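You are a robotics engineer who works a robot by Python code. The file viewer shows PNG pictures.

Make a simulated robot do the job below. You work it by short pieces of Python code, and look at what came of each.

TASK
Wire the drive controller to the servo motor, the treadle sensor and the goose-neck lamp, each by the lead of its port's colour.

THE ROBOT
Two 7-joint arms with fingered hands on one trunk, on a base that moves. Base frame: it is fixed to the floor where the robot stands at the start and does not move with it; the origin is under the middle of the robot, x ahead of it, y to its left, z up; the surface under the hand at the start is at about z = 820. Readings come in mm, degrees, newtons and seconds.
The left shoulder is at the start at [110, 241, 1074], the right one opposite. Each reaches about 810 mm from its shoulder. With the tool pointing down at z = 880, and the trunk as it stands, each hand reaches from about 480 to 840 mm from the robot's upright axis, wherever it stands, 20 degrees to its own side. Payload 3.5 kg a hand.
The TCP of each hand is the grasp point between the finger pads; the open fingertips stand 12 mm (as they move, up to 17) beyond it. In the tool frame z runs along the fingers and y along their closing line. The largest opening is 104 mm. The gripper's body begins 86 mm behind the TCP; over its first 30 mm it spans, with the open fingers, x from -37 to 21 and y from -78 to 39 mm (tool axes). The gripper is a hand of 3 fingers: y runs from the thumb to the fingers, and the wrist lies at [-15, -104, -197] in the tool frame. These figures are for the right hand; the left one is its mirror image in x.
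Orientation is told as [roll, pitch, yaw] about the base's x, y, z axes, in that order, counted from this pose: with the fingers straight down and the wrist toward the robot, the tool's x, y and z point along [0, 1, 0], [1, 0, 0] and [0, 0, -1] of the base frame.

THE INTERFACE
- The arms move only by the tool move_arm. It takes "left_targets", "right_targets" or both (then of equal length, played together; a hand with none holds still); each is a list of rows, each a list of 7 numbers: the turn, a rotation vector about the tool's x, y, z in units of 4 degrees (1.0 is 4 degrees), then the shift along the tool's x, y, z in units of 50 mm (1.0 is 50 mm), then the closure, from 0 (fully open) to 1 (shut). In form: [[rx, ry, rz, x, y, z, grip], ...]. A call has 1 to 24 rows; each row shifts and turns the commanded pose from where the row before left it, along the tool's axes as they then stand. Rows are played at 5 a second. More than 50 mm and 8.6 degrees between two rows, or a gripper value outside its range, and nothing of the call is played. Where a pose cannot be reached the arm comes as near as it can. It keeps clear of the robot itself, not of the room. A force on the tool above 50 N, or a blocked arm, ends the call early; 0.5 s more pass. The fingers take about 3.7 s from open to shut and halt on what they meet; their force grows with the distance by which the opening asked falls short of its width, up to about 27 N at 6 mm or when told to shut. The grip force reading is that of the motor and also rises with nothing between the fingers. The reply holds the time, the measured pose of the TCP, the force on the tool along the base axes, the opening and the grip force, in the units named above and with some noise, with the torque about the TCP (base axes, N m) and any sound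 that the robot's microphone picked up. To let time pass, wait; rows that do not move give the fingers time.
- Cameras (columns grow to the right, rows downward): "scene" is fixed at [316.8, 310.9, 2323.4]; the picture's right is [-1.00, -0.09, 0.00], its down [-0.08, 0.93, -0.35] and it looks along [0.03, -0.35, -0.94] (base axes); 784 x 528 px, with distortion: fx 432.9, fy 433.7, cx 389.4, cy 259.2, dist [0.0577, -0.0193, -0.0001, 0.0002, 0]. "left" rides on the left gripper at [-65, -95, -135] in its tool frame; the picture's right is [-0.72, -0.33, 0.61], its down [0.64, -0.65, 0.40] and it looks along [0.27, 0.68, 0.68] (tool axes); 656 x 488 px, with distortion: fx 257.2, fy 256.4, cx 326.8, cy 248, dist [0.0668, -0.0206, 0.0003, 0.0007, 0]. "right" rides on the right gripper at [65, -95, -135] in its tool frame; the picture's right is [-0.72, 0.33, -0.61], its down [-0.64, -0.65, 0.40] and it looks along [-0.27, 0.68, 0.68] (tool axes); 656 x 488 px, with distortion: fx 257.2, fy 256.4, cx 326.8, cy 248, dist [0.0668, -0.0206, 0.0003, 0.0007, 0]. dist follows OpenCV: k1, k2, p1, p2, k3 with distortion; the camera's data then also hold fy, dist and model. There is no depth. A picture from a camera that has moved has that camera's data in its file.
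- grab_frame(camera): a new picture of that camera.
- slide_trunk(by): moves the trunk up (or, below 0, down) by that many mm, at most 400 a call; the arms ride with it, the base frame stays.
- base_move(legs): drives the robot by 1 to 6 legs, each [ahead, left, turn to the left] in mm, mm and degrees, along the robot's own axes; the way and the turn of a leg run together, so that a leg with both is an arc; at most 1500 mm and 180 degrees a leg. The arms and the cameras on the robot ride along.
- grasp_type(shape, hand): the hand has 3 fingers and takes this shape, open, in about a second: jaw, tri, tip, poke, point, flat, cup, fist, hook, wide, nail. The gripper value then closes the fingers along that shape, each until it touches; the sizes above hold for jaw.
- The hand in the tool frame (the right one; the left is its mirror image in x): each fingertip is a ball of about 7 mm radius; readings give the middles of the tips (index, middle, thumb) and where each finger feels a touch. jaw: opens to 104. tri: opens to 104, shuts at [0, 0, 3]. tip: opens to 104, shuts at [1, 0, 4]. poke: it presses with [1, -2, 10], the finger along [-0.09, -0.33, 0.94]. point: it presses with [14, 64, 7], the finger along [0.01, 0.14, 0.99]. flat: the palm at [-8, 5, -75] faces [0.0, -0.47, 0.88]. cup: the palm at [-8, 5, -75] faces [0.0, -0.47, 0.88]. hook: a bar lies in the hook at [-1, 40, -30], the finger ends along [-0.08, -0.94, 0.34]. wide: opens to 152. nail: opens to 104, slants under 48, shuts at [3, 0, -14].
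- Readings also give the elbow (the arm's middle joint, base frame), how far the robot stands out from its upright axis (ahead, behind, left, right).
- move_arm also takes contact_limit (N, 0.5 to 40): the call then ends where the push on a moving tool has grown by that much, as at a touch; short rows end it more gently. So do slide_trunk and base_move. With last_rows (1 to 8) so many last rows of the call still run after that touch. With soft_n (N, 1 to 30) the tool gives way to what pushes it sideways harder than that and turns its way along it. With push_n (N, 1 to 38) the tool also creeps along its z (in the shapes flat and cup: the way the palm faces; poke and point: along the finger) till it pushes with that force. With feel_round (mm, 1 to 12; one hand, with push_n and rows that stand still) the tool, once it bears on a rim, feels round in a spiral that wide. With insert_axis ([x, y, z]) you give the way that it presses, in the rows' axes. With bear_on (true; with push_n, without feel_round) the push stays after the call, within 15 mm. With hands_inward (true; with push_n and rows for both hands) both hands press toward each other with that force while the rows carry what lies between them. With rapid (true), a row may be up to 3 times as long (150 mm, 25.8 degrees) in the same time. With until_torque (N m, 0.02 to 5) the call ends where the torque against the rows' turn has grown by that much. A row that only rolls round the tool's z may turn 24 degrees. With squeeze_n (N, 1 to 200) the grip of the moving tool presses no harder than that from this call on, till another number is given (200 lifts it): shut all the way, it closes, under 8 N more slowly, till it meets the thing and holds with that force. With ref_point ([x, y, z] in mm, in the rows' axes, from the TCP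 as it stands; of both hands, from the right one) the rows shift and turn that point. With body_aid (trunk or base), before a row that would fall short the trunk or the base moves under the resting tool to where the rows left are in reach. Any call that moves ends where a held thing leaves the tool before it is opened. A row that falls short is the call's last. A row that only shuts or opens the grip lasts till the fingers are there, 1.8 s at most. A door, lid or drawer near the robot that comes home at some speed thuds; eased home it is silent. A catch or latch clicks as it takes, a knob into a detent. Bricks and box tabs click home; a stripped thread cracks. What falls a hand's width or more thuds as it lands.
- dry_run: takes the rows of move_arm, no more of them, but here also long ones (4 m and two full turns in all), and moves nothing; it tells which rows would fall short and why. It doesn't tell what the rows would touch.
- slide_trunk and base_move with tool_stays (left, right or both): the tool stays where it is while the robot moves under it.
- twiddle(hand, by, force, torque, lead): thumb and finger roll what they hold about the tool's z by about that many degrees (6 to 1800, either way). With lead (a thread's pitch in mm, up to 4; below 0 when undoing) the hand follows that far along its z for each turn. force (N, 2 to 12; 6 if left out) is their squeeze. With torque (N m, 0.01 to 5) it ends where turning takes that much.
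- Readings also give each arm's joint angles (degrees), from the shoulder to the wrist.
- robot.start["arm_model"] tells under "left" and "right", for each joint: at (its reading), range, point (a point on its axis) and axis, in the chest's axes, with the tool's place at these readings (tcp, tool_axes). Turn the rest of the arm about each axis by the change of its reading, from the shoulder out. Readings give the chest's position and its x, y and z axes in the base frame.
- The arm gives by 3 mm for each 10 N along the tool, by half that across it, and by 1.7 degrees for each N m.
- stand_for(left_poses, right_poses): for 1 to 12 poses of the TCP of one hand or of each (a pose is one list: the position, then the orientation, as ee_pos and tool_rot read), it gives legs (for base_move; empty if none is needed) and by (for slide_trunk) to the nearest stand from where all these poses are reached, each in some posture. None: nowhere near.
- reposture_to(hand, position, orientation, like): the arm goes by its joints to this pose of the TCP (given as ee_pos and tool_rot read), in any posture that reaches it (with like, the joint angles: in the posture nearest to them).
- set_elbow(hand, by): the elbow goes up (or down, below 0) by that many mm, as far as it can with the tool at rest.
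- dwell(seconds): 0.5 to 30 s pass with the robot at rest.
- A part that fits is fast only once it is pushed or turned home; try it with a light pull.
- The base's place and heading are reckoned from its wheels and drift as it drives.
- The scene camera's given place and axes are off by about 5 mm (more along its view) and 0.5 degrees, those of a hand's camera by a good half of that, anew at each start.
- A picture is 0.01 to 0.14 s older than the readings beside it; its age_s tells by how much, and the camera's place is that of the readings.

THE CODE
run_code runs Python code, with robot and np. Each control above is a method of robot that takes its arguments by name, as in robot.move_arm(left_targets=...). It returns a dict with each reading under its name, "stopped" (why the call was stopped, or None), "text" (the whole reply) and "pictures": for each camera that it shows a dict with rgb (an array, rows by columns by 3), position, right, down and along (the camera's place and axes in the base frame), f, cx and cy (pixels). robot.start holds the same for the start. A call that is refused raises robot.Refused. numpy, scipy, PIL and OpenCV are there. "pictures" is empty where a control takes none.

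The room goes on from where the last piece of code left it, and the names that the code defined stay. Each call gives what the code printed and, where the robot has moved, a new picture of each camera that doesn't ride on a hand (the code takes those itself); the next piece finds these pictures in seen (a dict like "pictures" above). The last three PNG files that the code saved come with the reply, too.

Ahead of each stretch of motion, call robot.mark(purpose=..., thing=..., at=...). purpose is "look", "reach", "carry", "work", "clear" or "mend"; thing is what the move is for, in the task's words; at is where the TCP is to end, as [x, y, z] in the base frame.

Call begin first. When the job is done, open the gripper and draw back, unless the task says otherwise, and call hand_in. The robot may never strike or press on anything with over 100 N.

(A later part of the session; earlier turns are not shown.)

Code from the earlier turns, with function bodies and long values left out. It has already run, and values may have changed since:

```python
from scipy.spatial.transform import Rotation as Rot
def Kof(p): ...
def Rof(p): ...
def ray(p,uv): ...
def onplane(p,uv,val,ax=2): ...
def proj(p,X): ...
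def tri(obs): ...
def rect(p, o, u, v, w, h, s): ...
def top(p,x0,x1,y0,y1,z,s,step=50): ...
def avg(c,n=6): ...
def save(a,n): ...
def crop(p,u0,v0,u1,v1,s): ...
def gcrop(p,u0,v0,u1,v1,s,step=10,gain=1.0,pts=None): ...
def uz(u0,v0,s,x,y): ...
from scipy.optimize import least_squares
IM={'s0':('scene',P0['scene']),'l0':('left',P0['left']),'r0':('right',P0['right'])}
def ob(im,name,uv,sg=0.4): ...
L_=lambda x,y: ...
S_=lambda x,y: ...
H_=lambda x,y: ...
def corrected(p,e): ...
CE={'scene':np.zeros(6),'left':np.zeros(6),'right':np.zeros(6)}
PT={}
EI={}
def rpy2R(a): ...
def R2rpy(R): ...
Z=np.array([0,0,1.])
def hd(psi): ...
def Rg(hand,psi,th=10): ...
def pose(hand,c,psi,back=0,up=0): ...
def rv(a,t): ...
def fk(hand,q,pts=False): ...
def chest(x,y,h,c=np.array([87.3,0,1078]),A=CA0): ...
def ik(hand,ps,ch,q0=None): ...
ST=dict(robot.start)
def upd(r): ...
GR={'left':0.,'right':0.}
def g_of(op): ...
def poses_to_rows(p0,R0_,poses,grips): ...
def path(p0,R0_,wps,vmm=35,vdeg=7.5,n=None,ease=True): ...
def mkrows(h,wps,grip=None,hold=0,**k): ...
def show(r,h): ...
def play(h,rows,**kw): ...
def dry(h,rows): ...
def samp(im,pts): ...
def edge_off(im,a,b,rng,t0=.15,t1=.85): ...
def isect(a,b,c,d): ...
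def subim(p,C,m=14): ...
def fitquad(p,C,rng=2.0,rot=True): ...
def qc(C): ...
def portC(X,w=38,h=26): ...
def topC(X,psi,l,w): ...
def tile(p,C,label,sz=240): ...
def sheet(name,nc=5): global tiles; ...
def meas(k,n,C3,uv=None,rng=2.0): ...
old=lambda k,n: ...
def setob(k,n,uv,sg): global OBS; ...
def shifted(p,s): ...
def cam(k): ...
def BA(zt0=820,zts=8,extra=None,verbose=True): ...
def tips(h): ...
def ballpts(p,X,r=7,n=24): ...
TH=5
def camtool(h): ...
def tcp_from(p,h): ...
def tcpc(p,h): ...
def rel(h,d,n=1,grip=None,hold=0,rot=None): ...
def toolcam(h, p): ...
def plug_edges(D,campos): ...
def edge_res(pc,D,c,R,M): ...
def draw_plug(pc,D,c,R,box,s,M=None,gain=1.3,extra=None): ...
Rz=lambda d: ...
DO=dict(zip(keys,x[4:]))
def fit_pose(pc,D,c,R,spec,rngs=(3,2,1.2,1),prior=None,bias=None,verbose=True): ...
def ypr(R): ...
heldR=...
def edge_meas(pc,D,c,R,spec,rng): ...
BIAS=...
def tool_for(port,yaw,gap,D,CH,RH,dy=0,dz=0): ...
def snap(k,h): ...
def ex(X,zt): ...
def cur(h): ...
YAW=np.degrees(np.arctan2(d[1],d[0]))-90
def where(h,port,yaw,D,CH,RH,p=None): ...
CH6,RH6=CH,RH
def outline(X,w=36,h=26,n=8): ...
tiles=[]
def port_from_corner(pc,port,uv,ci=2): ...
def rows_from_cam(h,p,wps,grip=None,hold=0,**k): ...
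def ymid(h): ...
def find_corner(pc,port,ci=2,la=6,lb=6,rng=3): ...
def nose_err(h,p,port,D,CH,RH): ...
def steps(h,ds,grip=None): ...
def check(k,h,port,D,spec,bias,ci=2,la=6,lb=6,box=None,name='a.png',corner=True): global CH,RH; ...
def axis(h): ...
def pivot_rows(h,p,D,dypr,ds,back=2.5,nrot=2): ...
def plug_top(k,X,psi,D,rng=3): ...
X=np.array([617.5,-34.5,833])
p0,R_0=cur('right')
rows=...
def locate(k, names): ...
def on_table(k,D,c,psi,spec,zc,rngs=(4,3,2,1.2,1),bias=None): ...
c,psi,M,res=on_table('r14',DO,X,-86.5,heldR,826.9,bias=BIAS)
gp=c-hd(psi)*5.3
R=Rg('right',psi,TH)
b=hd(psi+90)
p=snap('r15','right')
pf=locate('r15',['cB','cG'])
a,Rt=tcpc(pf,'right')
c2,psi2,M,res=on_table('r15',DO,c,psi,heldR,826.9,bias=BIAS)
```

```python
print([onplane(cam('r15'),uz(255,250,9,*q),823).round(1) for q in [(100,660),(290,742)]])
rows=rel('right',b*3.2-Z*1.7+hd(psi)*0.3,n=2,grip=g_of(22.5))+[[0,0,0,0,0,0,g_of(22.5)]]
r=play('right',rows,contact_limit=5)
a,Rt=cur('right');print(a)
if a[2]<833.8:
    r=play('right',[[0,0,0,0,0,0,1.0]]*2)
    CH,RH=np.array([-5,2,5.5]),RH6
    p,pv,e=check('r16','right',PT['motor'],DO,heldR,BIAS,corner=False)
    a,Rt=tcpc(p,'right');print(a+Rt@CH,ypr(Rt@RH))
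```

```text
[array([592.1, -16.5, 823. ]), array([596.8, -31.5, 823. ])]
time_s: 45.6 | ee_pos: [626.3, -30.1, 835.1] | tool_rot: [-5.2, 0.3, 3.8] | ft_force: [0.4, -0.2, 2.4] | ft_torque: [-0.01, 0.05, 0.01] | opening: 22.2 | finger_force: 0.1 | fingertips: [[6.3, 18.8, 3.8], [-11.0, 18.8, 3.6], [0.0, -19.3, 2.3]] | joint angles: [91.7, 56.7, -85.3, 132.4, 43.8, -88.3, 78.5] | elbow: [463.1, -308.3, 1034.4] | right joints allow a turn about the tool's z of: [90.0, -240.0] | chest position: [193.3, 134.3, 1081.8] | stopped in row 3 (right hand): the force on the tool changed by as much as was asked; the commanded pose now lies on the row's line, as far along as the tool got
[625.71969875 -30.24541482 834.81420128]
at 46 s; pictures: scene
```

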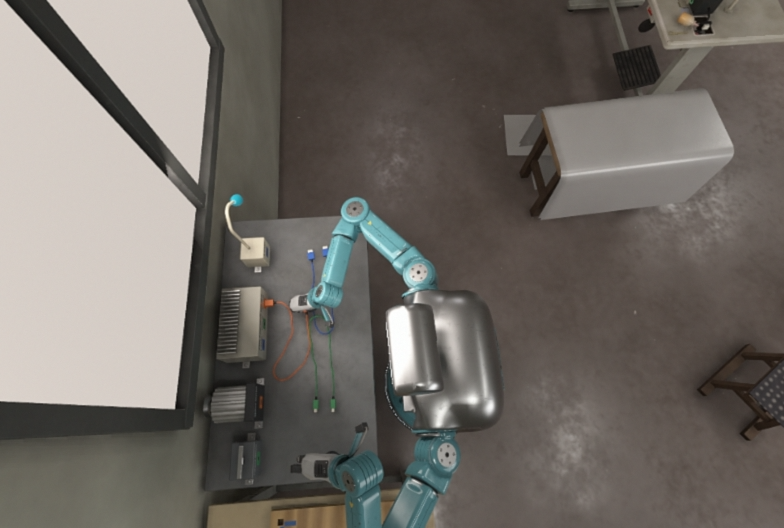

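```python
p=snap('r16','right');pf=locate('r16',['cB','cG']);a,Rt=tcpc(pf,'right');print(a.round(1))
c2,psi2,M,res=on_table('r16',DO,c2+b*4,psi2,heldR,826.9,bias=BIAS);print('in tool',(Rt.T@(c2-a)).round(1))
save(draw_plug(cam('r16'),DO,c2,Rz(psi2),(235,250,385,400),7,M),'a.png')
save(np.vstack([top(cam(k),570,650,-100,30,823,6,10) for k in ['r14','r16']]),'b.png')
```

```text
r16 tcp by camera [625.4 -30.3 834.7] [-5.3  0.   3.7]
pose fix [-0.   -0.01  0.01 -0.03 -0.05  0.15] res [ 0.05  0.01 -0.06 -0.02]
[625.5 -30.3 834.5]
sd [0.1  0.08 0.05 0.06 0.06 0.37] res [('topL', 0.07), ('topL', -0.08), ('topB', -0.06), ('topB', -0.15), ('topF', -0.05), ('vL', -0.04), ('vR', 0.4), ('botB', 0.07), ('botR', -0.09), ('coneL', -0.02), ('coneL', 0.03), ('coneR', -0.06), ('coneR', -0.5)]
plug [626.6 -36.4 826.9] [-80.3  -0.    0. ]
in tool [-5.4  0.7  8.2]
at 46 s; pictures: a.png, b.png
```

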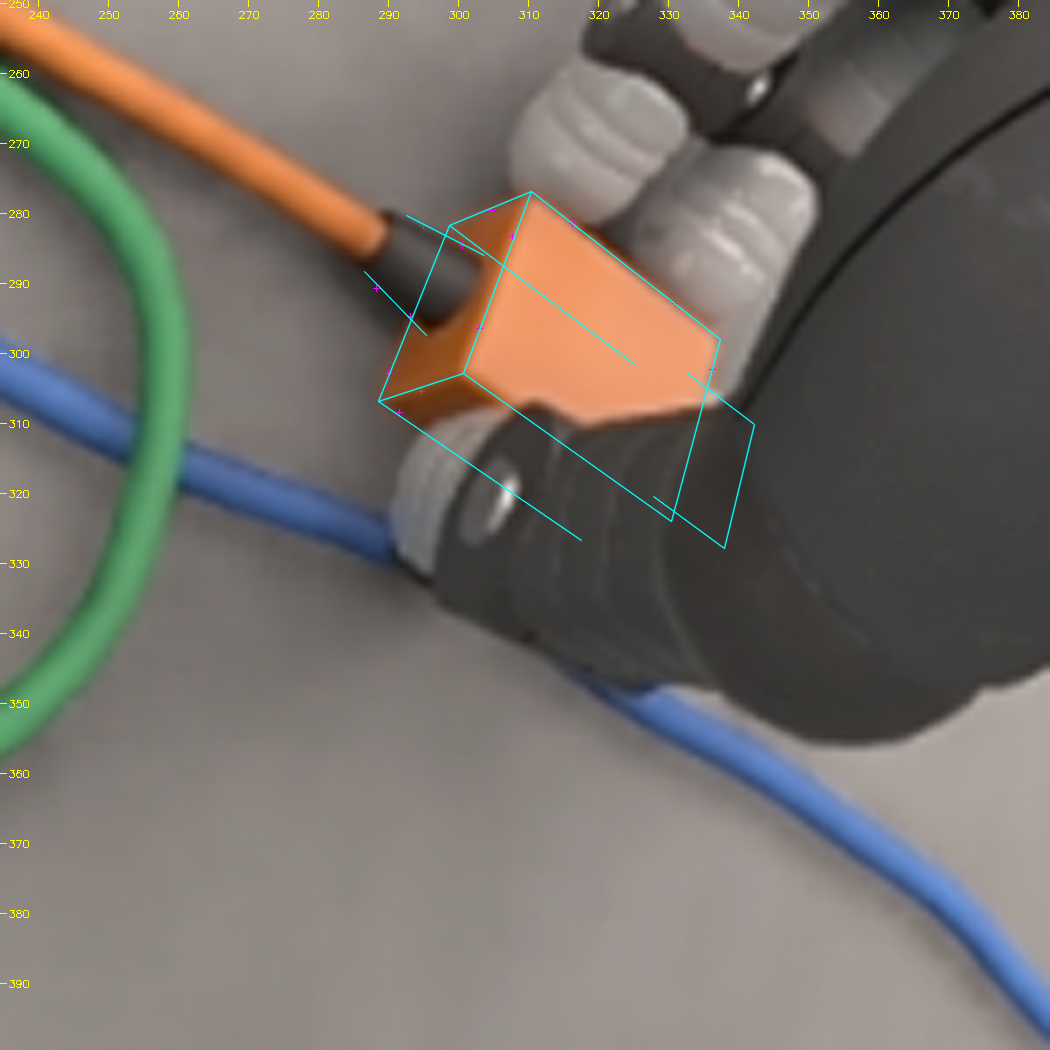

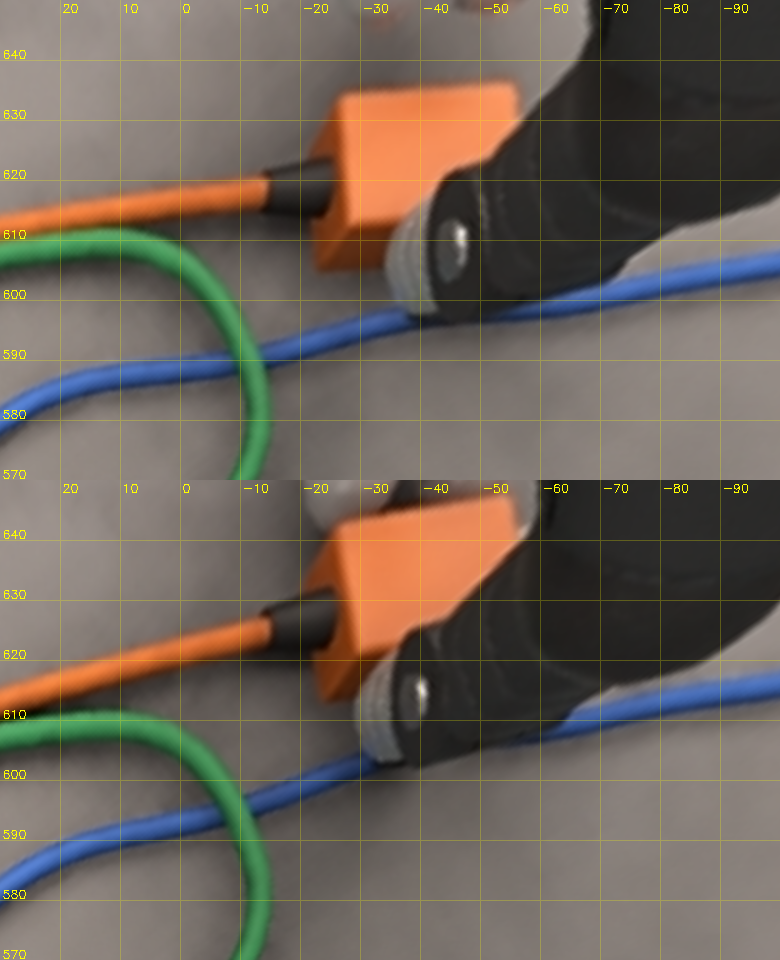

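```python
psi=-79;R=Rg('right',psi,TH);b=hd(psi+90);gp=c2-hd(psi)*5.3+b*10;gp[2]=832.8
robot.mark(purpose='mend',thing='orange lead, second plug, clear of the blue cord',at=list(map(float,gp)))
r=play('right',rows_from_cam('right',pf,[(a+Z*2.6,Rt),(gp+Z*4,R),(gp+Z*0.6,R)],n=6,ease=False),contact_limit=5)
p=snap('r17','right');pf=locate('r17',['cB','cG']);a,Rt=tcpc(pf,'right');print(a.round(1))
c2,psi2,M,res=on_table('r17',DO,c2+b*9,psi,heldR,826.9,bias=BIAS);print('in tool',(Rt.T@(c2-a)).round(1))
save(draw_plug(cam('r17'),DO,c2,Rz(psi2),(235,250,385,400),6,M),'a.png')
```

```text
time_s: 47.2 | ee_pos: [635.0, -29.2, 832.6] | tool_rot: [-5.0, 0.3, 11.5] | ft_force: [0.8, -0.1, 0.6] | ft_torque: [-0.01, -0.05, -0.02] | opening: 22.2 | finger_force: 0.0 | fingertips: [[6.3, 17.9, 3.7], [-11.0, 18.8, 3.6], [-0.2, -19.3, 2.8]] | touch: [[10.0, 18.9, 11.3], -, -] | joint angles: [91.4, 59.0, -85.0, 130.5, 44.8, -80.5, 69.6] | elbow: [456.9, -316.4, 1039.1] | right joints allow a turn about the tool's z of: [100.0, -230.0] | chest position: [193.4, 134.3, 1081.8]
r17 tcp by camera [634.5 -28.9 833.2] [-4.9  0.2 11.4]
pose fix [-0.08  0.03  0.02  0.24  0.43  0.49] res [ 0.08  0.06 -0.06 -0.03]
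[634.6 -29.6 832.9]
sd [0.1  0.08 0.05 0.06 0.06 0.37] res [('topL', -0.01), ('topL', -0.08), ('topB', -0.1), ('topB', -0.1), ('topF', -0.15), ('vL', 0.02), ('vR', 0.56), ('botB', 0.09), ('botR', -0.02), ('coneL', -0.03), ('coneL', 0.02), ('coneR', -0.1), ('coneR', -0.39)]
plug [636.1 -36.2 826.9] [-70.1  -0.    0. ]
in tool [-6.2  0.2  6.6]
at 47 s; pictures: scene, a.png
```

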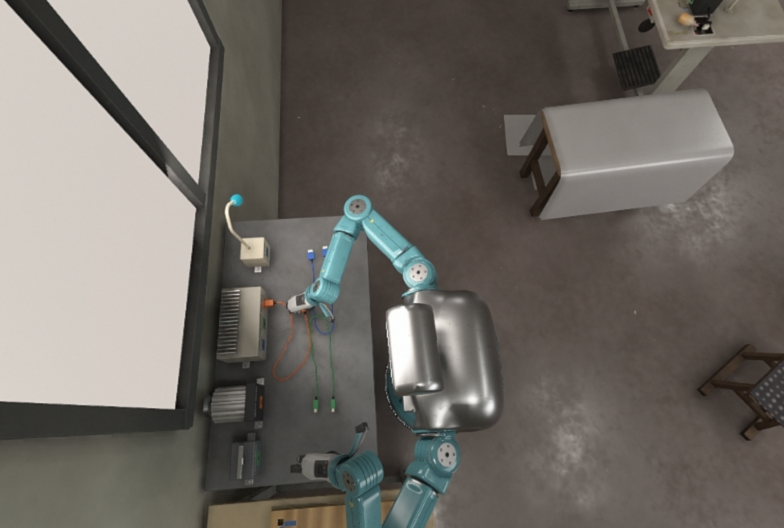

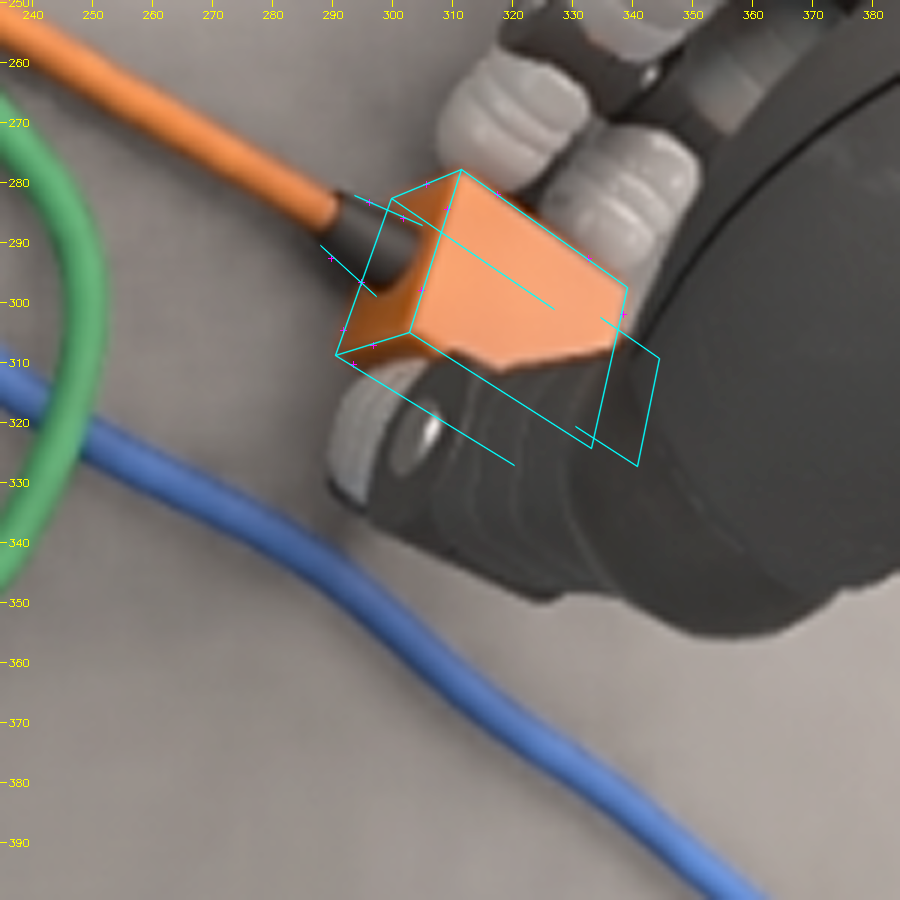

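```python
robot.mark(purpose='reach',thing='orange lead, second plug',at=list(map(float,a+hd(psi)*1.4)))
r=play('right',rel('right',hd(psi)*1.4+Z*0.1)+[[0,0,0,0,0,0,GR['right']]]+[[0,0,0,0,0,0,1.0]]*2)
CH,RH=np.array([-5,2,5.5]),RH6
p,pv,e=check('r18','right',PT['motor'],DO,heldR,BIAS,corner=False)
a,Rt=tcpc(p,'right');print(a+Rt@CH,ypr(Rt@RH))
# heights of the motor plate and place of the lamp head
print('motor top',tri([(cam('r1'),H_(290,312)),(cam('l1'),H_(917,272))]),tri([(cam('r1'),H_(106,163)),(cam('l1'),H_(803,366))]))
print('lamp neck',tri([(cam('r0'),H_(845,312)),(cam('s0'),uz(190,180,4,152,100))]))
print('lamp head ray',[onplane(cam('s0'),uz(190,180,4,186,80),z).round() for z in (1000,1030,1060)])
```

```text
time_s: 49.2 | ee_pos: [636.0, -31.5, 833.9] | tool_rot: [-5.0, 0.3, 11.4] | ft_force: [0.3, -0.9, 0.8] | mean force: [0.26, -0.04, 0.83] | ft_torque: [0.02, 0.0, 0.0] | opening: 11.3 | finger_force: 26.7 | fingertips: [[8.1, 14.0, 3.3], [-11.0, 14.9, 2.9], [0.1, -15.8, 2.7]] | touch: [[7.0, 9.6, 4.6], [-10.9, 10.0, 3.1], [-0.2, -11.1, 3.8]] | joint angles: [91.4, 59.3, -84.9, 130.4, 44.9, -80.4, 69.4] | elbow: [455.9, -315.5, 1038.6] | right joints allow a turn about the tool's z of: [100.0, -230.0] | chest position: [193.3, 134.2, 1081.8]
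r18 tcp by camera [636.2 -31.2 833.7] [-4.9  0.1 11.4]
sd [0.38 0.62 0.89 2.3  0.71 0.71] res [('topL', 0.0), ('topL', -0.2), ('topB', -0.26), ('topB', 0.02), ('topF', 0.3), ('vL', -0.33), ('vR', 0.32), ('botB', -0.04), ('botR', 0.01), ('coneL', 0.05), ('coneL', 0.0), ('coneR', -0.02), ('coneR', -0.19)]
tool [-6.2  0.5  7.4] moved [ 1.3 -1.4 -1.9] [-1.1  2.7  2.8]
nose by readings [-123.8 -331.   -33.6] [-87.2   1.2  -2.1]
nose by corner [-123.8 -331.   -33.6]
[637.9996934  -37.84481321 826.85806114] [-78.8   1.2  -2.1]
motor top (array([727.00737424, 231.30288406, 925.27057329]), [array([-0.1,  0.2]), array([-0.2, -0.1])]) (array([710.98924598, 337.20945034, 929.99546249]), [array([ 0.5, -0.9]), array([0.6, 0.4])])
lamp neck (array([ 857.06546992, -267.51297059, 1109.30809677]), [array([3.3, 1.9]), array([-0.5,  2. ])])
lamp head ray [array([ 882., -348., 1000.]), array([ 869., -333., 1030.]), array([ 856., -318., 1060.])]
at 49 s; pictures: scene, a.png
```

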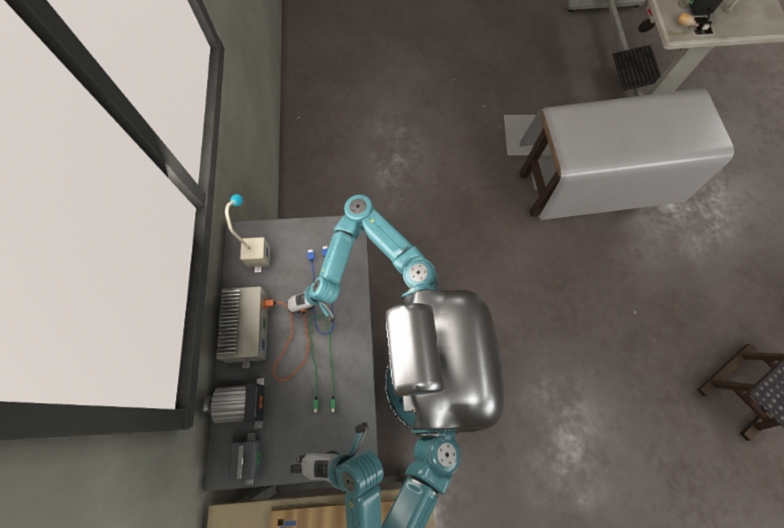

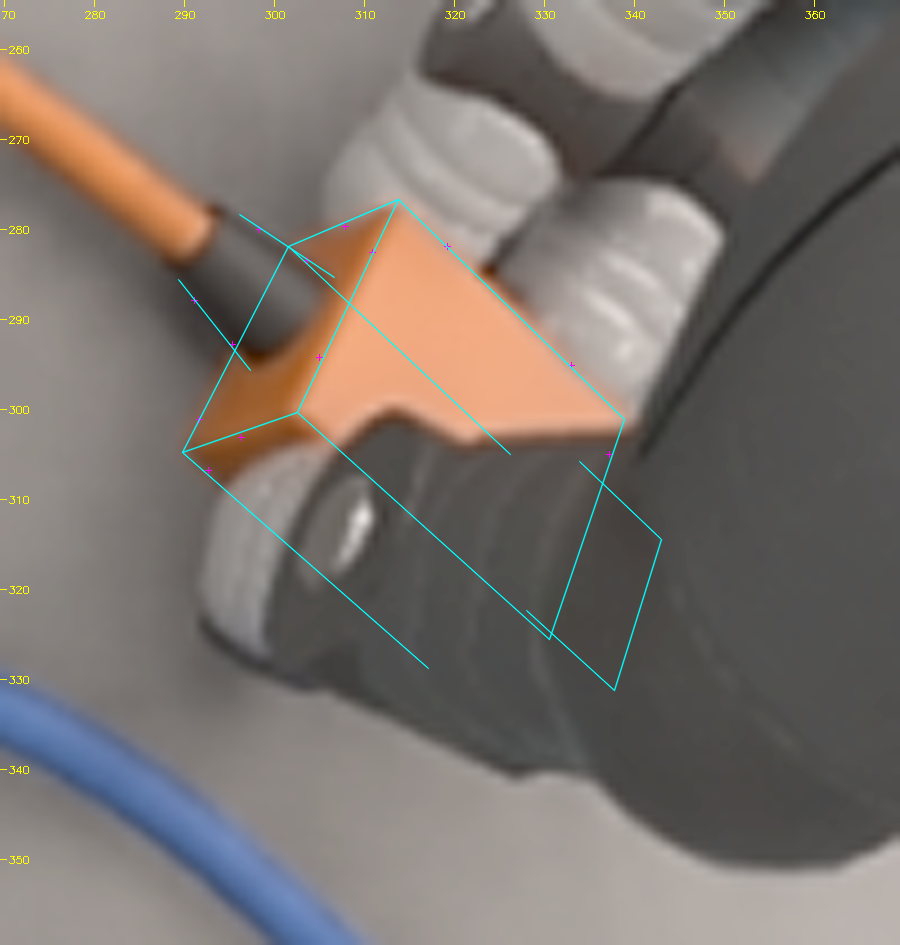

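```python
def sub(spec,bias,drop):
    i=[j for j,s in enumerate(spec) if s[0] not in drop];return [spec[j] for j in i],bias[i]
sp2,b2_=sub(heldR,BIAS,['topF','vR'])
tc=toolcam('right',IM['r18'][1])
CH,RH,M,res=fit_pose(tc,DO,CH,RH,sp2,bias=b2_,prior=lambda c,R:[R[:,1]@(c-np.array([0,ymid('right'),2.6]))/0.7])
print(CH.round(1),a+Rt@CH,ypr(Rt@RH))
for t in ST['right_fingertips']+[[7.0, 9.6, 4.6], [-10.9, 10.0, 3.1], [-0.2, -11.1, 3.8]]: print((RH.T@(np.array(t)-CH)).round(1))
A=draw_plug(tc,DO,CH,RH,(280,250,360,340),8,None,extra=np.vstack([ballpts(tc,np.array(t)) for t in ST['right_fingertips']]))
t15=toolcam('right',IM['r15'][1])
B=gcrop(t15,280,250,360,340,8,gain=1.3,pts=np.vstack([ballpts(t15,np.array(t)) for t in [[6.4, 19.7, 4.2], [-11.0, 20.5, 4.5], [-0.7, -22.7, 2.9]]]))
save(np.hstack([A,B]),'a.png')
```

```text
sd [0.34 0.66 0.91 1.78 0.67 0.62] res [('topL', 0.13), ('topL', -0.04), ('topB', 0.01), ('topB', -0.04), ('vL', -0.06), ('botB', 0.06), ('botR', -0.15), ('coneL', 0.06), ('coneL', 0.01), ('coneR', 0.04), ('coneR', -0.15)]
[-6.  -0.3  6.2] [637.15418742 -37.7323686  827.97125222] [-79.4   0.3  -0.7]
[-14.5  14.1   1.8]
[ 4.4 15.3  3.9]
[ -6.2 -15.6   2.8]
[-13.3   9.8   0.5]
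[ 4.4 10.4  3.7]
[ -5.9 -10.9   1.8]
at 49 s; pictures: a.png
```

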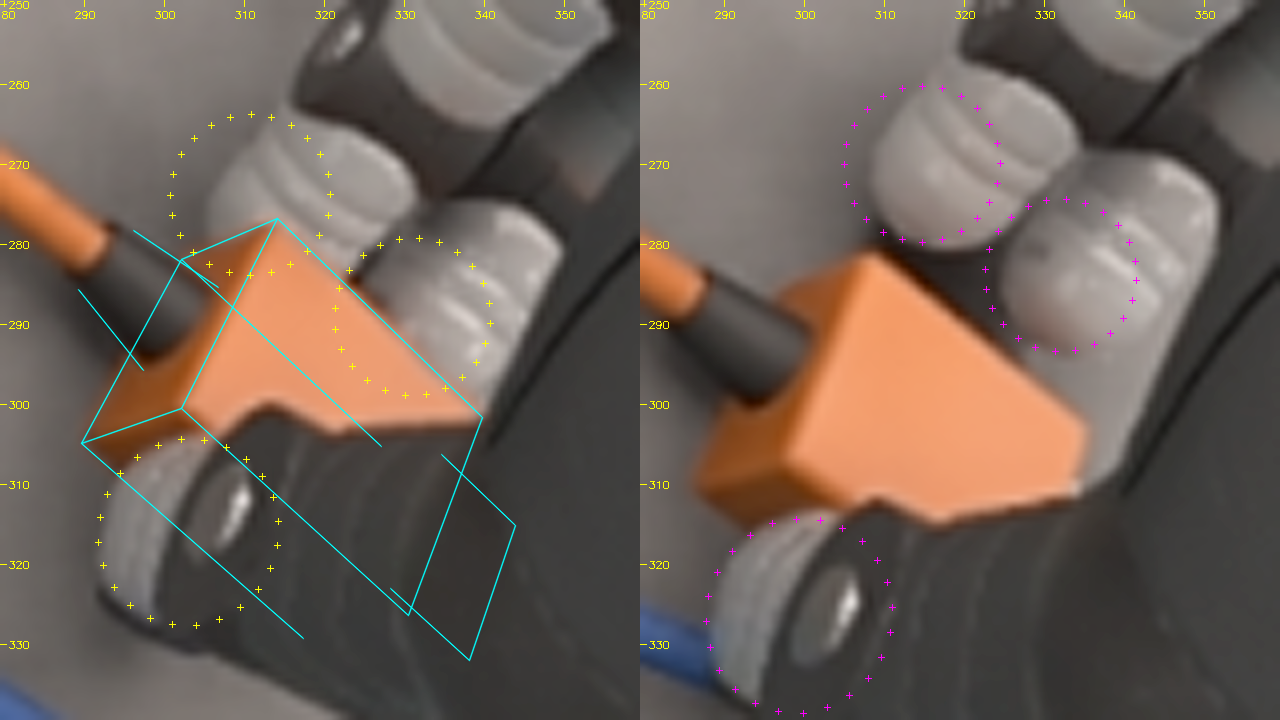

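```python
p0,R_0=cur('right');pp,Rp=tool_for(PT['motor'],YAW,6,DO,CH,RH);print(pp,R2rpy(Rp))
rows=mkrows('right',[(p0+Z*30,R_0),(np.array([652,40,915.]),Rz(-55)@Rp),(np.array([655,200,912.]),Rz(-14)@Rp),(pp-hd(YAW)*22+Z*8,Rp),(pp,Rp)],vmm=26,hold=1)
dry('right',rows)
robot.mark(purpose='carry',thing='orange lead to the servo motor',at=list(map(float,pp)))
r=play('right',rows)
p,pv,e=check('r19','right',PT['motor'],DO,sp2,b2_,corner=False)
save(crop(p,0,0,656,488,2),'b.png')
pl=snap('l19','left');a,Rt=tcpc(p,'right');lc=cam('l1');lc['rgb']=pl['rgb']
save(crop(pl,328,0,656,330,3),'c.png')
```

```text
[680.28144355 279.08500964 865.60358585] [-5.23892647 -0.58644204 99.24258275]
19 rows: every row is in reach
right fingertips at the last pose, as now bent (base frame): [[673.0, 292.0, 860.0], [690.0, 296.0, 862.0], [684.0, 264.0, 861.0]]
time_s: 53.5 | ee_pos: [680.2, 280.8, 864.6] | tool_rot: [-5.1, -0.7, 98.9] | ft_force: [0.0, -0.6, -0.7] | ft_torque: [0.01, 0.0, -0.01] | opening: 9.9 | finger_force: 26.9 | fingertips: [[12.1, 10.4, 4.3], [-10.4, 16.4, 5.5], [-0.2, -16.5, 2.4]] | touch: [[10.5, 6.6, 3.6], [-12.0, 12.3, 4.9], [0.3, -12.7, 3.1]] | joint angles: [95.7, 5.7, -76.9, 62.1, 96.3, -63.8, -41.4] | elbow: [542.8, -59.9, 1036.9] | right joints allow a turn about the tool's z of: [140.0, -30.0] | chest position: [193.2, 134.2, 1082.3]
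r19 tcp by camera [679.4 279.5 865.8] [-5.1 -0.9 98.9]
sd [0.8  1.6  2.38 1.52 1.04 0.73] res [('topL', -1.01), ('topL', -0.01), ('topB', -0.06), ('topB', 0.1), ('vL', -0.44), ('botB', 0.04), ('botR', -0.03), ('coneL', 0.09), ('coneL', -0.67), ('coneR', -0.11), ('coneR', 0.31)]
tool [-11.    9.8  19.9] moved [  6.1  10.4 -13.1] [ 9.1 -2.4 29.3]
nose by readings [ -1.1  14.7 -12. ] [ 8.8 -2.2 29.7]
nose by corner [ -1.1  14.7 -12. ]
l19 tcp by camera [ 461.2  408.8 1133.4] [0.  0.1 8.3]
at 55 s; pictures: scene, a.png, b.png, c.png
```

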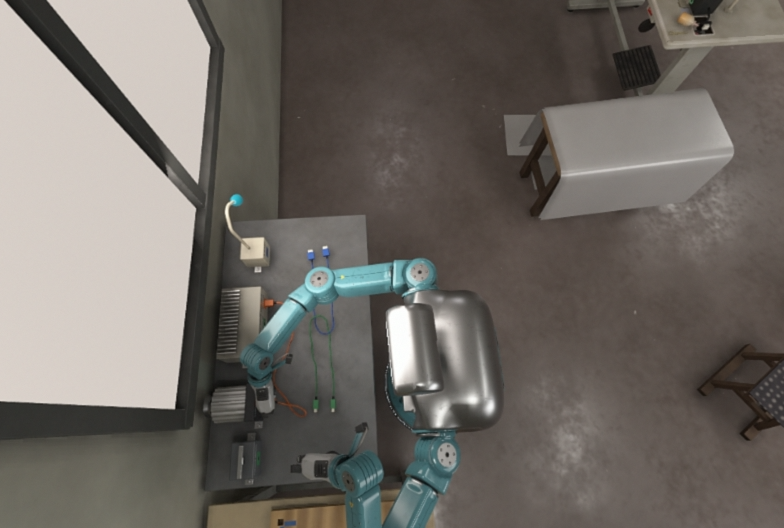

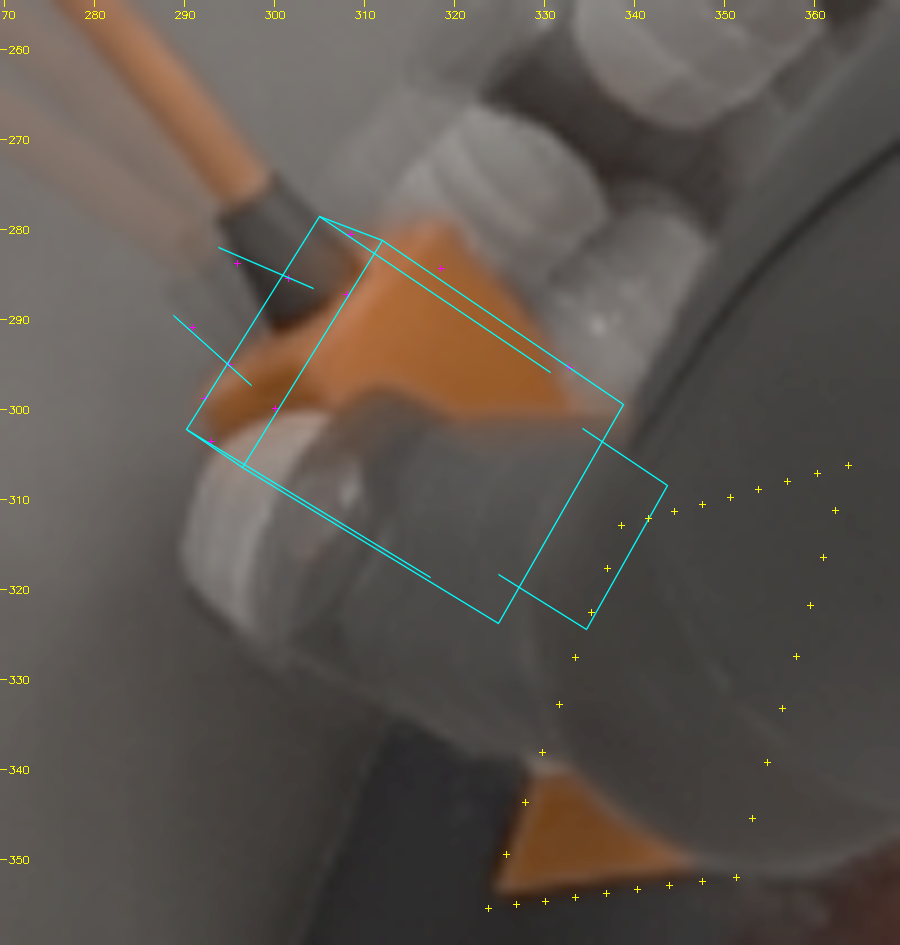

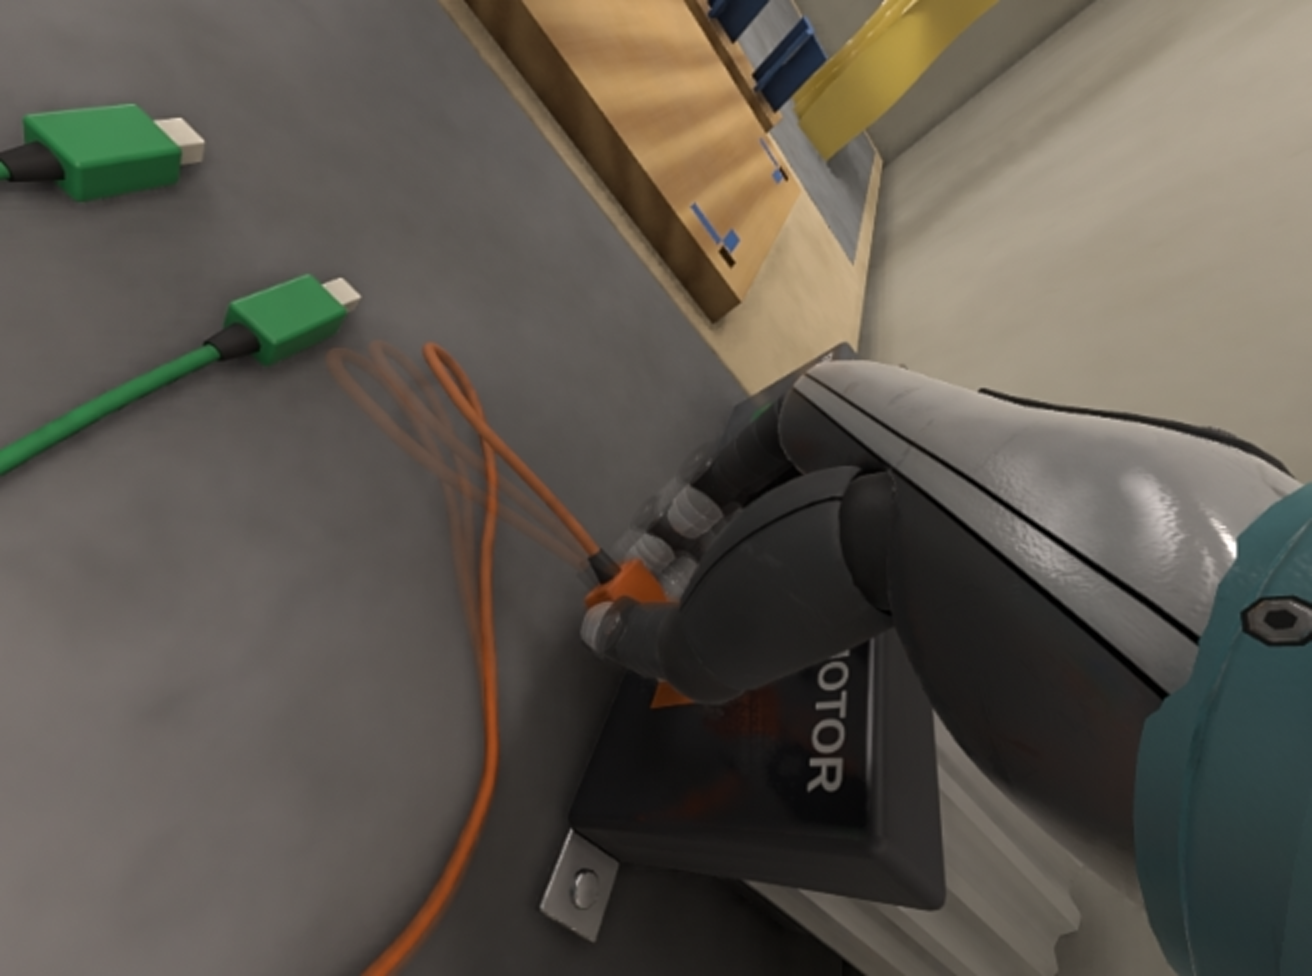

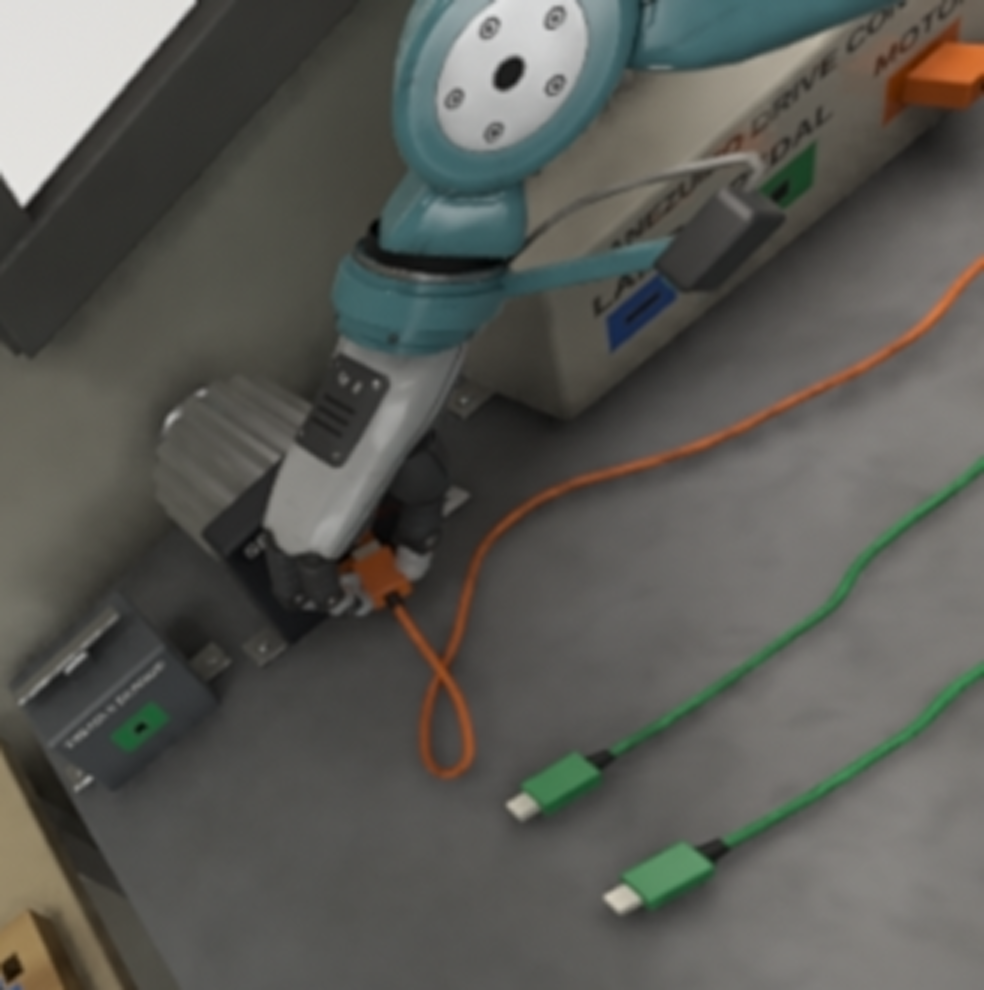

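```python
r=upd(robot.dwell(seconds=0.5));show(r,'right')
p=snap('r20','right');pl=snap('l20','left')
save(gcrop(p,270,250,370,360,9,gain=1.6),'a.png');save(gcrop(pl,420,160,490,230,12,gain=1.6),'b.png')
```

```text
time_s: 55.2 | ee_pos: [680.2, 280.7, 864.8] | tool_rot: [-5.1, -0.7, 98.9] | ft_force: [0.4, 0.5, -0.9] | mean force: [-0.35, 0.42, 0.1] | ft_torque: [0.04, -0.02, 0.02] | opening: 11.9 | finger_force: 26.6 | fingertips: [[0.4, 15.0, 3.7], [-12.3, 11.6, 3.1], [2.8, -15.1, 3.1]] | touch: [[1.0, 11.8, 3.3], [-10.2, 8.7, 2.6], [1.0, -9.8, 3.2]] | joint angles: [95.7, 5.8, -76.9, 62.1, 96.3, -63.7, -41.4] | elbow: [542.8, -59.9, 1036.9] | chest position: [193.2, 134.2, 1082.3]
r20 tcp by camera [679.4 279.5 865.7] [-5.1 -0.9 98.9]
l20 tcp by camera [ 461.2  408.8 1133.5] [0.  0.1 8.3]
at 55 s; pictures: scene, a.png, b.png
```

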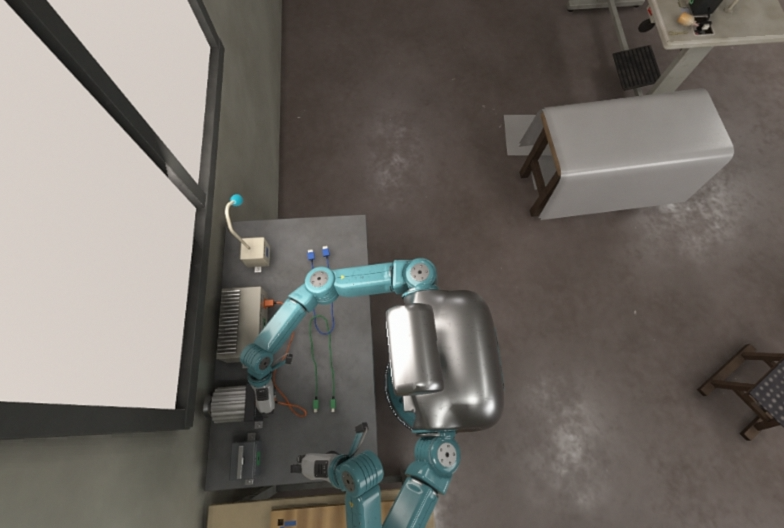

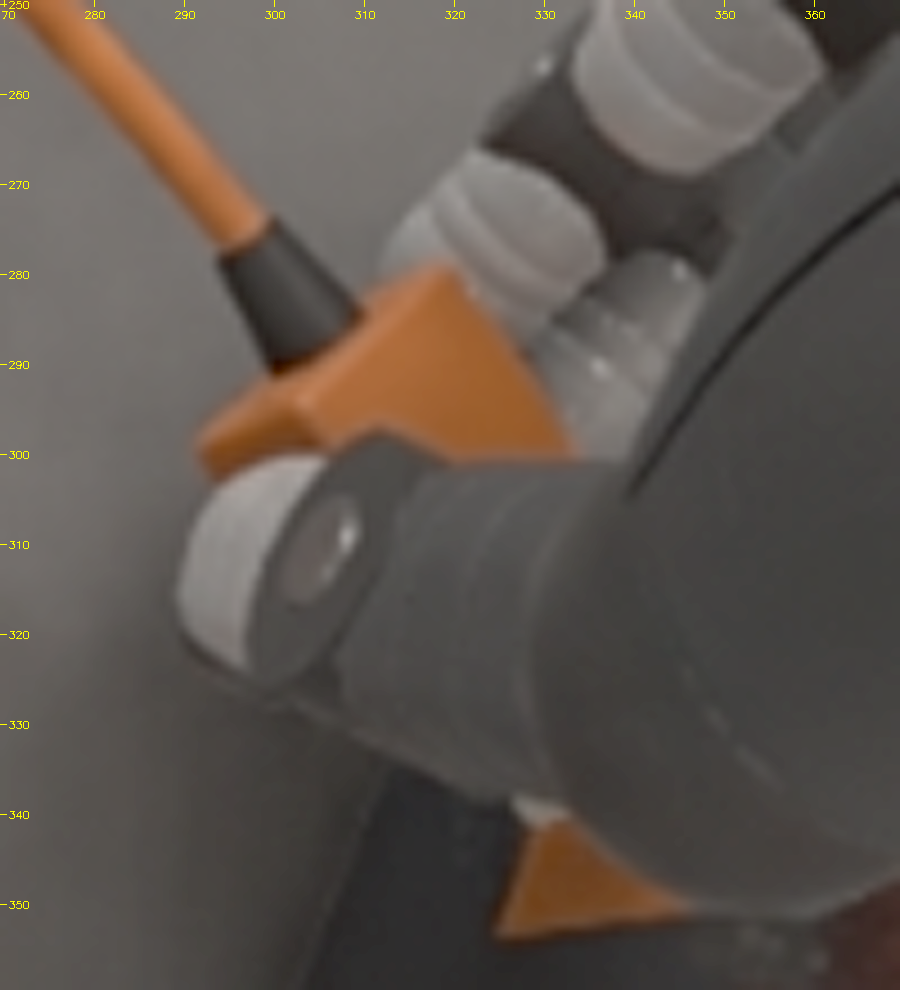

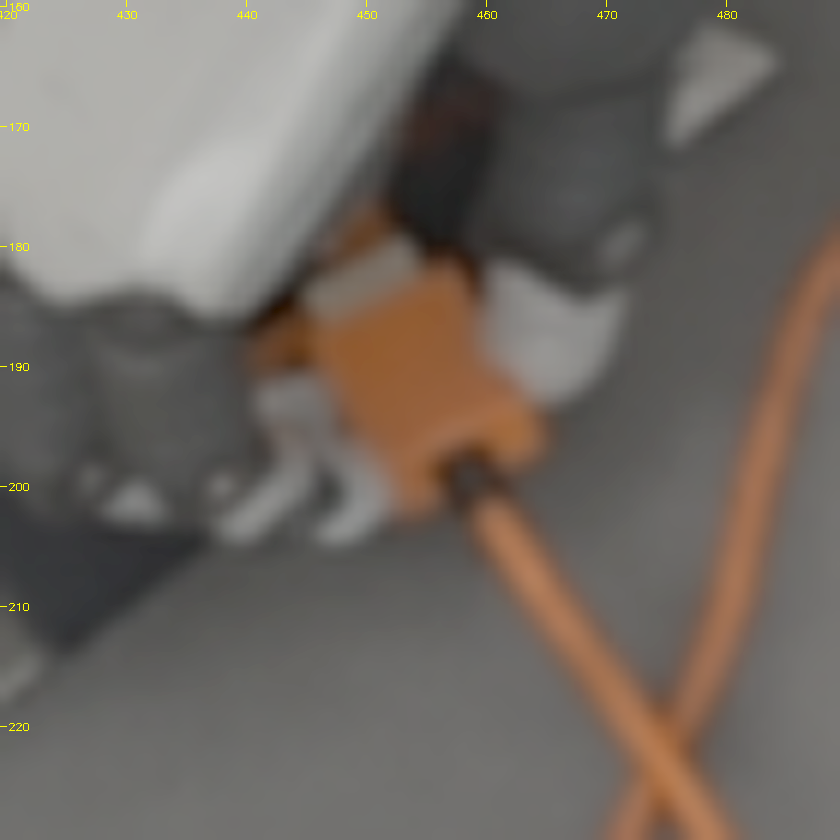

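```python
p=IM['r20'][1];tc=toolcam('right',p);a,Rt=tcpc(p,'right');l,w,h=DO['l']/2,DO['w']/2,DO['h']/2
A_=lambda x,y:uz(270,250,9,x,y);B_=lambda x,y:uz(420,160,12,x,y)
lc=cam('l1');lc['rgb']=IM['l20'][1]['rgb']
pr=[([-l,w,h],A_(450,260)),([-l,-w,h],A_(292,405)),([-l,-w,-h],A_(190,448)),([-l-10,0,0],A_(246,238))]
plf=[([l,w,h],B_(312,332)),([l,-w,h],B_(452,258)),([-l,-w,-h],B_(552,445)),([-l,w,-h],B_(403,525)),([l+10.4,7,2.8],B_(300,285)),([l+10.4,-7,2.8],B_(402,232))]
R18=Rt.T@Rz(YAW)
def un(x): return x[:3],R18@Rot.from_rotvec(np.radians(x[3:6])).as_matrix()
def f(x):
    c,R=un(x)
    return np.r_[(proj(tc,[c+R@np.array(q) for q,_ in pr])-[u for _,u in pr]).ravel(),(proj(lc,[a+Rt@(c+R@np.array(q)) for q,_ in plf])+x[6:]-[u for _,u in plf]).ravel(),x[6:]/2,R[:,1]@(c-np.array([1.5,0.3,3]))]
s=least_squares(f,np.r_[-8,-2,6,0,0,-15,0,0]);CH,RH=un(s.x);print(s.x.round(1),np.abs(s.fun).max())
sp3=[('topL',.08,.3),('topL',.35,.6),('topB',.1,.4),('topB',.6,.9),('vL',.2,.6),('botB',.7,.93),('botR',.04,.15),('coneL',.15,.4),('coneL',.6,.95),('coneR',.15,.4),('coneR',.6,.95)]
CH,RH,M,res=fit_pose(tc,DO,CH,RH,sp3,rngs=(1.5,1,1),bias=b2_,prior=lambda c,R:[R[:,1]@(c-np.array([1.5,0.3,3]))/0.7])
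print(CH.round(1),nose_err('right',p,PT['motor'],DO,CH,RH))
for t in ST['right_fingertips']: print((RH.T@(np.array(t)-CH)).round(1))
save(draw_plug(tc,DO,CH,RH,(270,250,370,360),8,M,gain=1.6),'a.png');save(draw_plug(lc,DO,a+Rt@CH,Rt@RH,(420,140,500,220),11,gain=1.8),'b.png')
```

```text
[ -6.3  -2.3   4.3   0.6  -2.7 -17.6   0.7   0.1] 0.7291207307663399
sd [0.33 0.56 0.84 2.29 0.71 0.55] res [('topL', 0.17), ('topL', -0.1), ('topB', 0.59), ('topB', -0.08), ('vL', -0.06), ('botB', 0.02), ('botR', 0.13), ('coneL', -0.09), ('coneL', -0.06), ('coneR', 0.25), ('coneR', 0.37)]
[-5.9 -2.2  4.1] (array([-8.49413039, -9.2225498 ,  4.23785503]), array([-19.1,  -4.8,  -6. ]))
[-11.7  13.9   2.5]
[ 1.4 14.9  3.2]
[ -3.9 -15.   -1.3]
at 55 s; pictures: a.png, b.png
```

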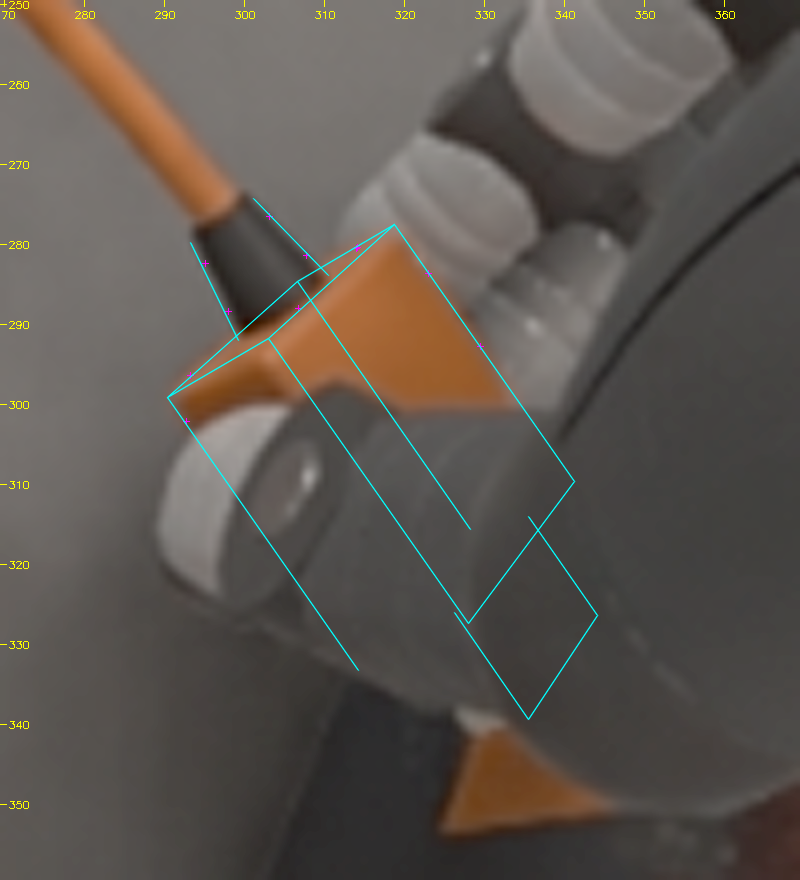

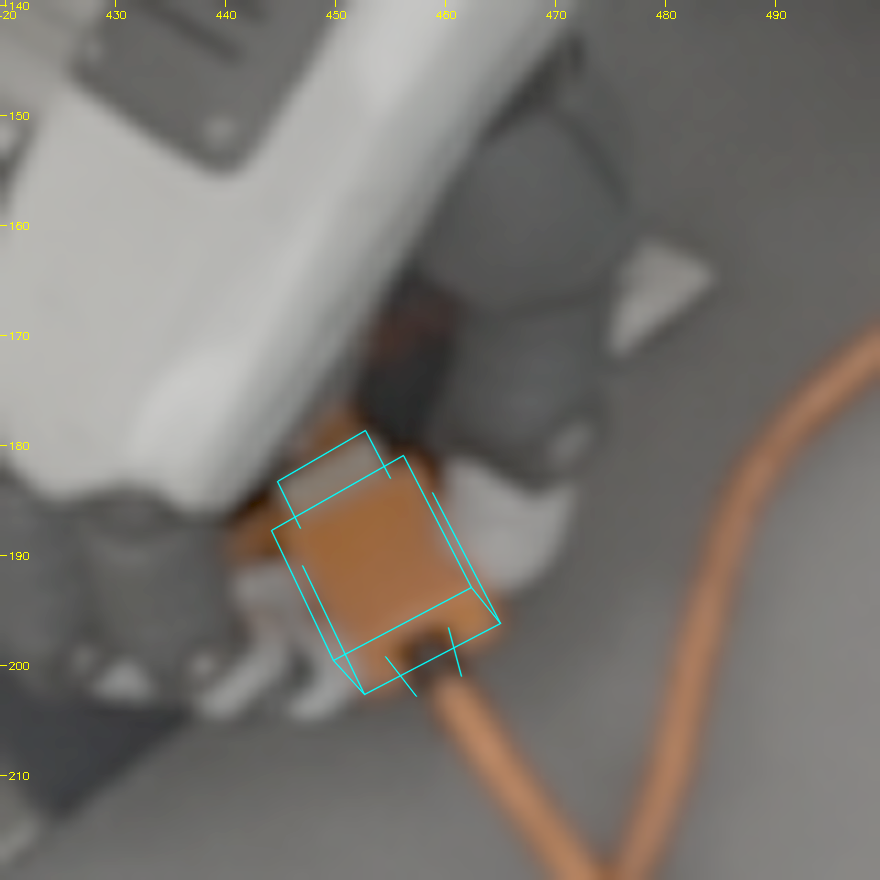

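```python
CHm,RHm=un(s.x)
CH=(CH+CHm)/2;RH=Rot.from_matrix([RH,RHm]).mean().as_matrix()
rc=cam('r20')
pp,Rp=tool_for(PT['motor'],YAW,-10,DO,CH,RH);print(pp,R2rpy(Rp))
for nm,ur,ul,rr,rl in [('mcp',(356,324),(467,160),27,10),('ip cap',(305,312),(471.5,180),0,0)]:
    X,res=tri([(rc,np.array(ur,float)),(lc,np.array(ul,float))]);Xt=Rt.T@(X-a)
    print(nm,Xt.round(1),res,'radius',rr*np.linalg.norm(X-rc['position'])/257,rl*np.linalg.norm(X-lc['position'])/330,'seated vs face',(Rz(YAW).T@(pp+Rp@Xt-PT['motor'])).round(1))
for Xt in [[-37,-78,-86],[-37,-60,-86],[-28,-40,-86],[-25,0,-70]]: print(Xt,(Rz(YAW).T@(pp+Rp@np.array(Xt)-PT['motor'])).round(1))
dry('right',mkrows('right',[(pp,Rp)]))
```

```text
[696.15306926 281.0610448  864.02063677] [ -2.38863381  -4.45710624 117.33443548]
mcp [ -1.1 -33.7 -51.1] [array([1.3, 0.5]), array([0.3, 0.3])] radius 12.46541527358825 14.264600843336517 seated vs face [ -9.5 -36.   52.4]
ip cap [  9.9 -25.4 -18.2] [array([-0.9, -0.2]), array([-0.3, -0.2])] radius 0.0 0.0 seated vs face [-22.1 -28.9  19.8]
[-37, -78, -86] [ 38.4 -69.4  85.2]
[-37, -60, -86] [ 32.6 -52.4  86.6]
[-28, -40, -86] [ 17.6 -36.4  87.8]
[-25, 0, -70] [ 2.1  1.7 74.8]
5 rows: every row is in reach
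right fingertips at the last pose, as now bent (base frame): [[691.0, 294.0, 860.0], [703.0, 297.0, 862.0], [702.0, 266.0, 859.0]]
at 55 s; pictures: scene
```

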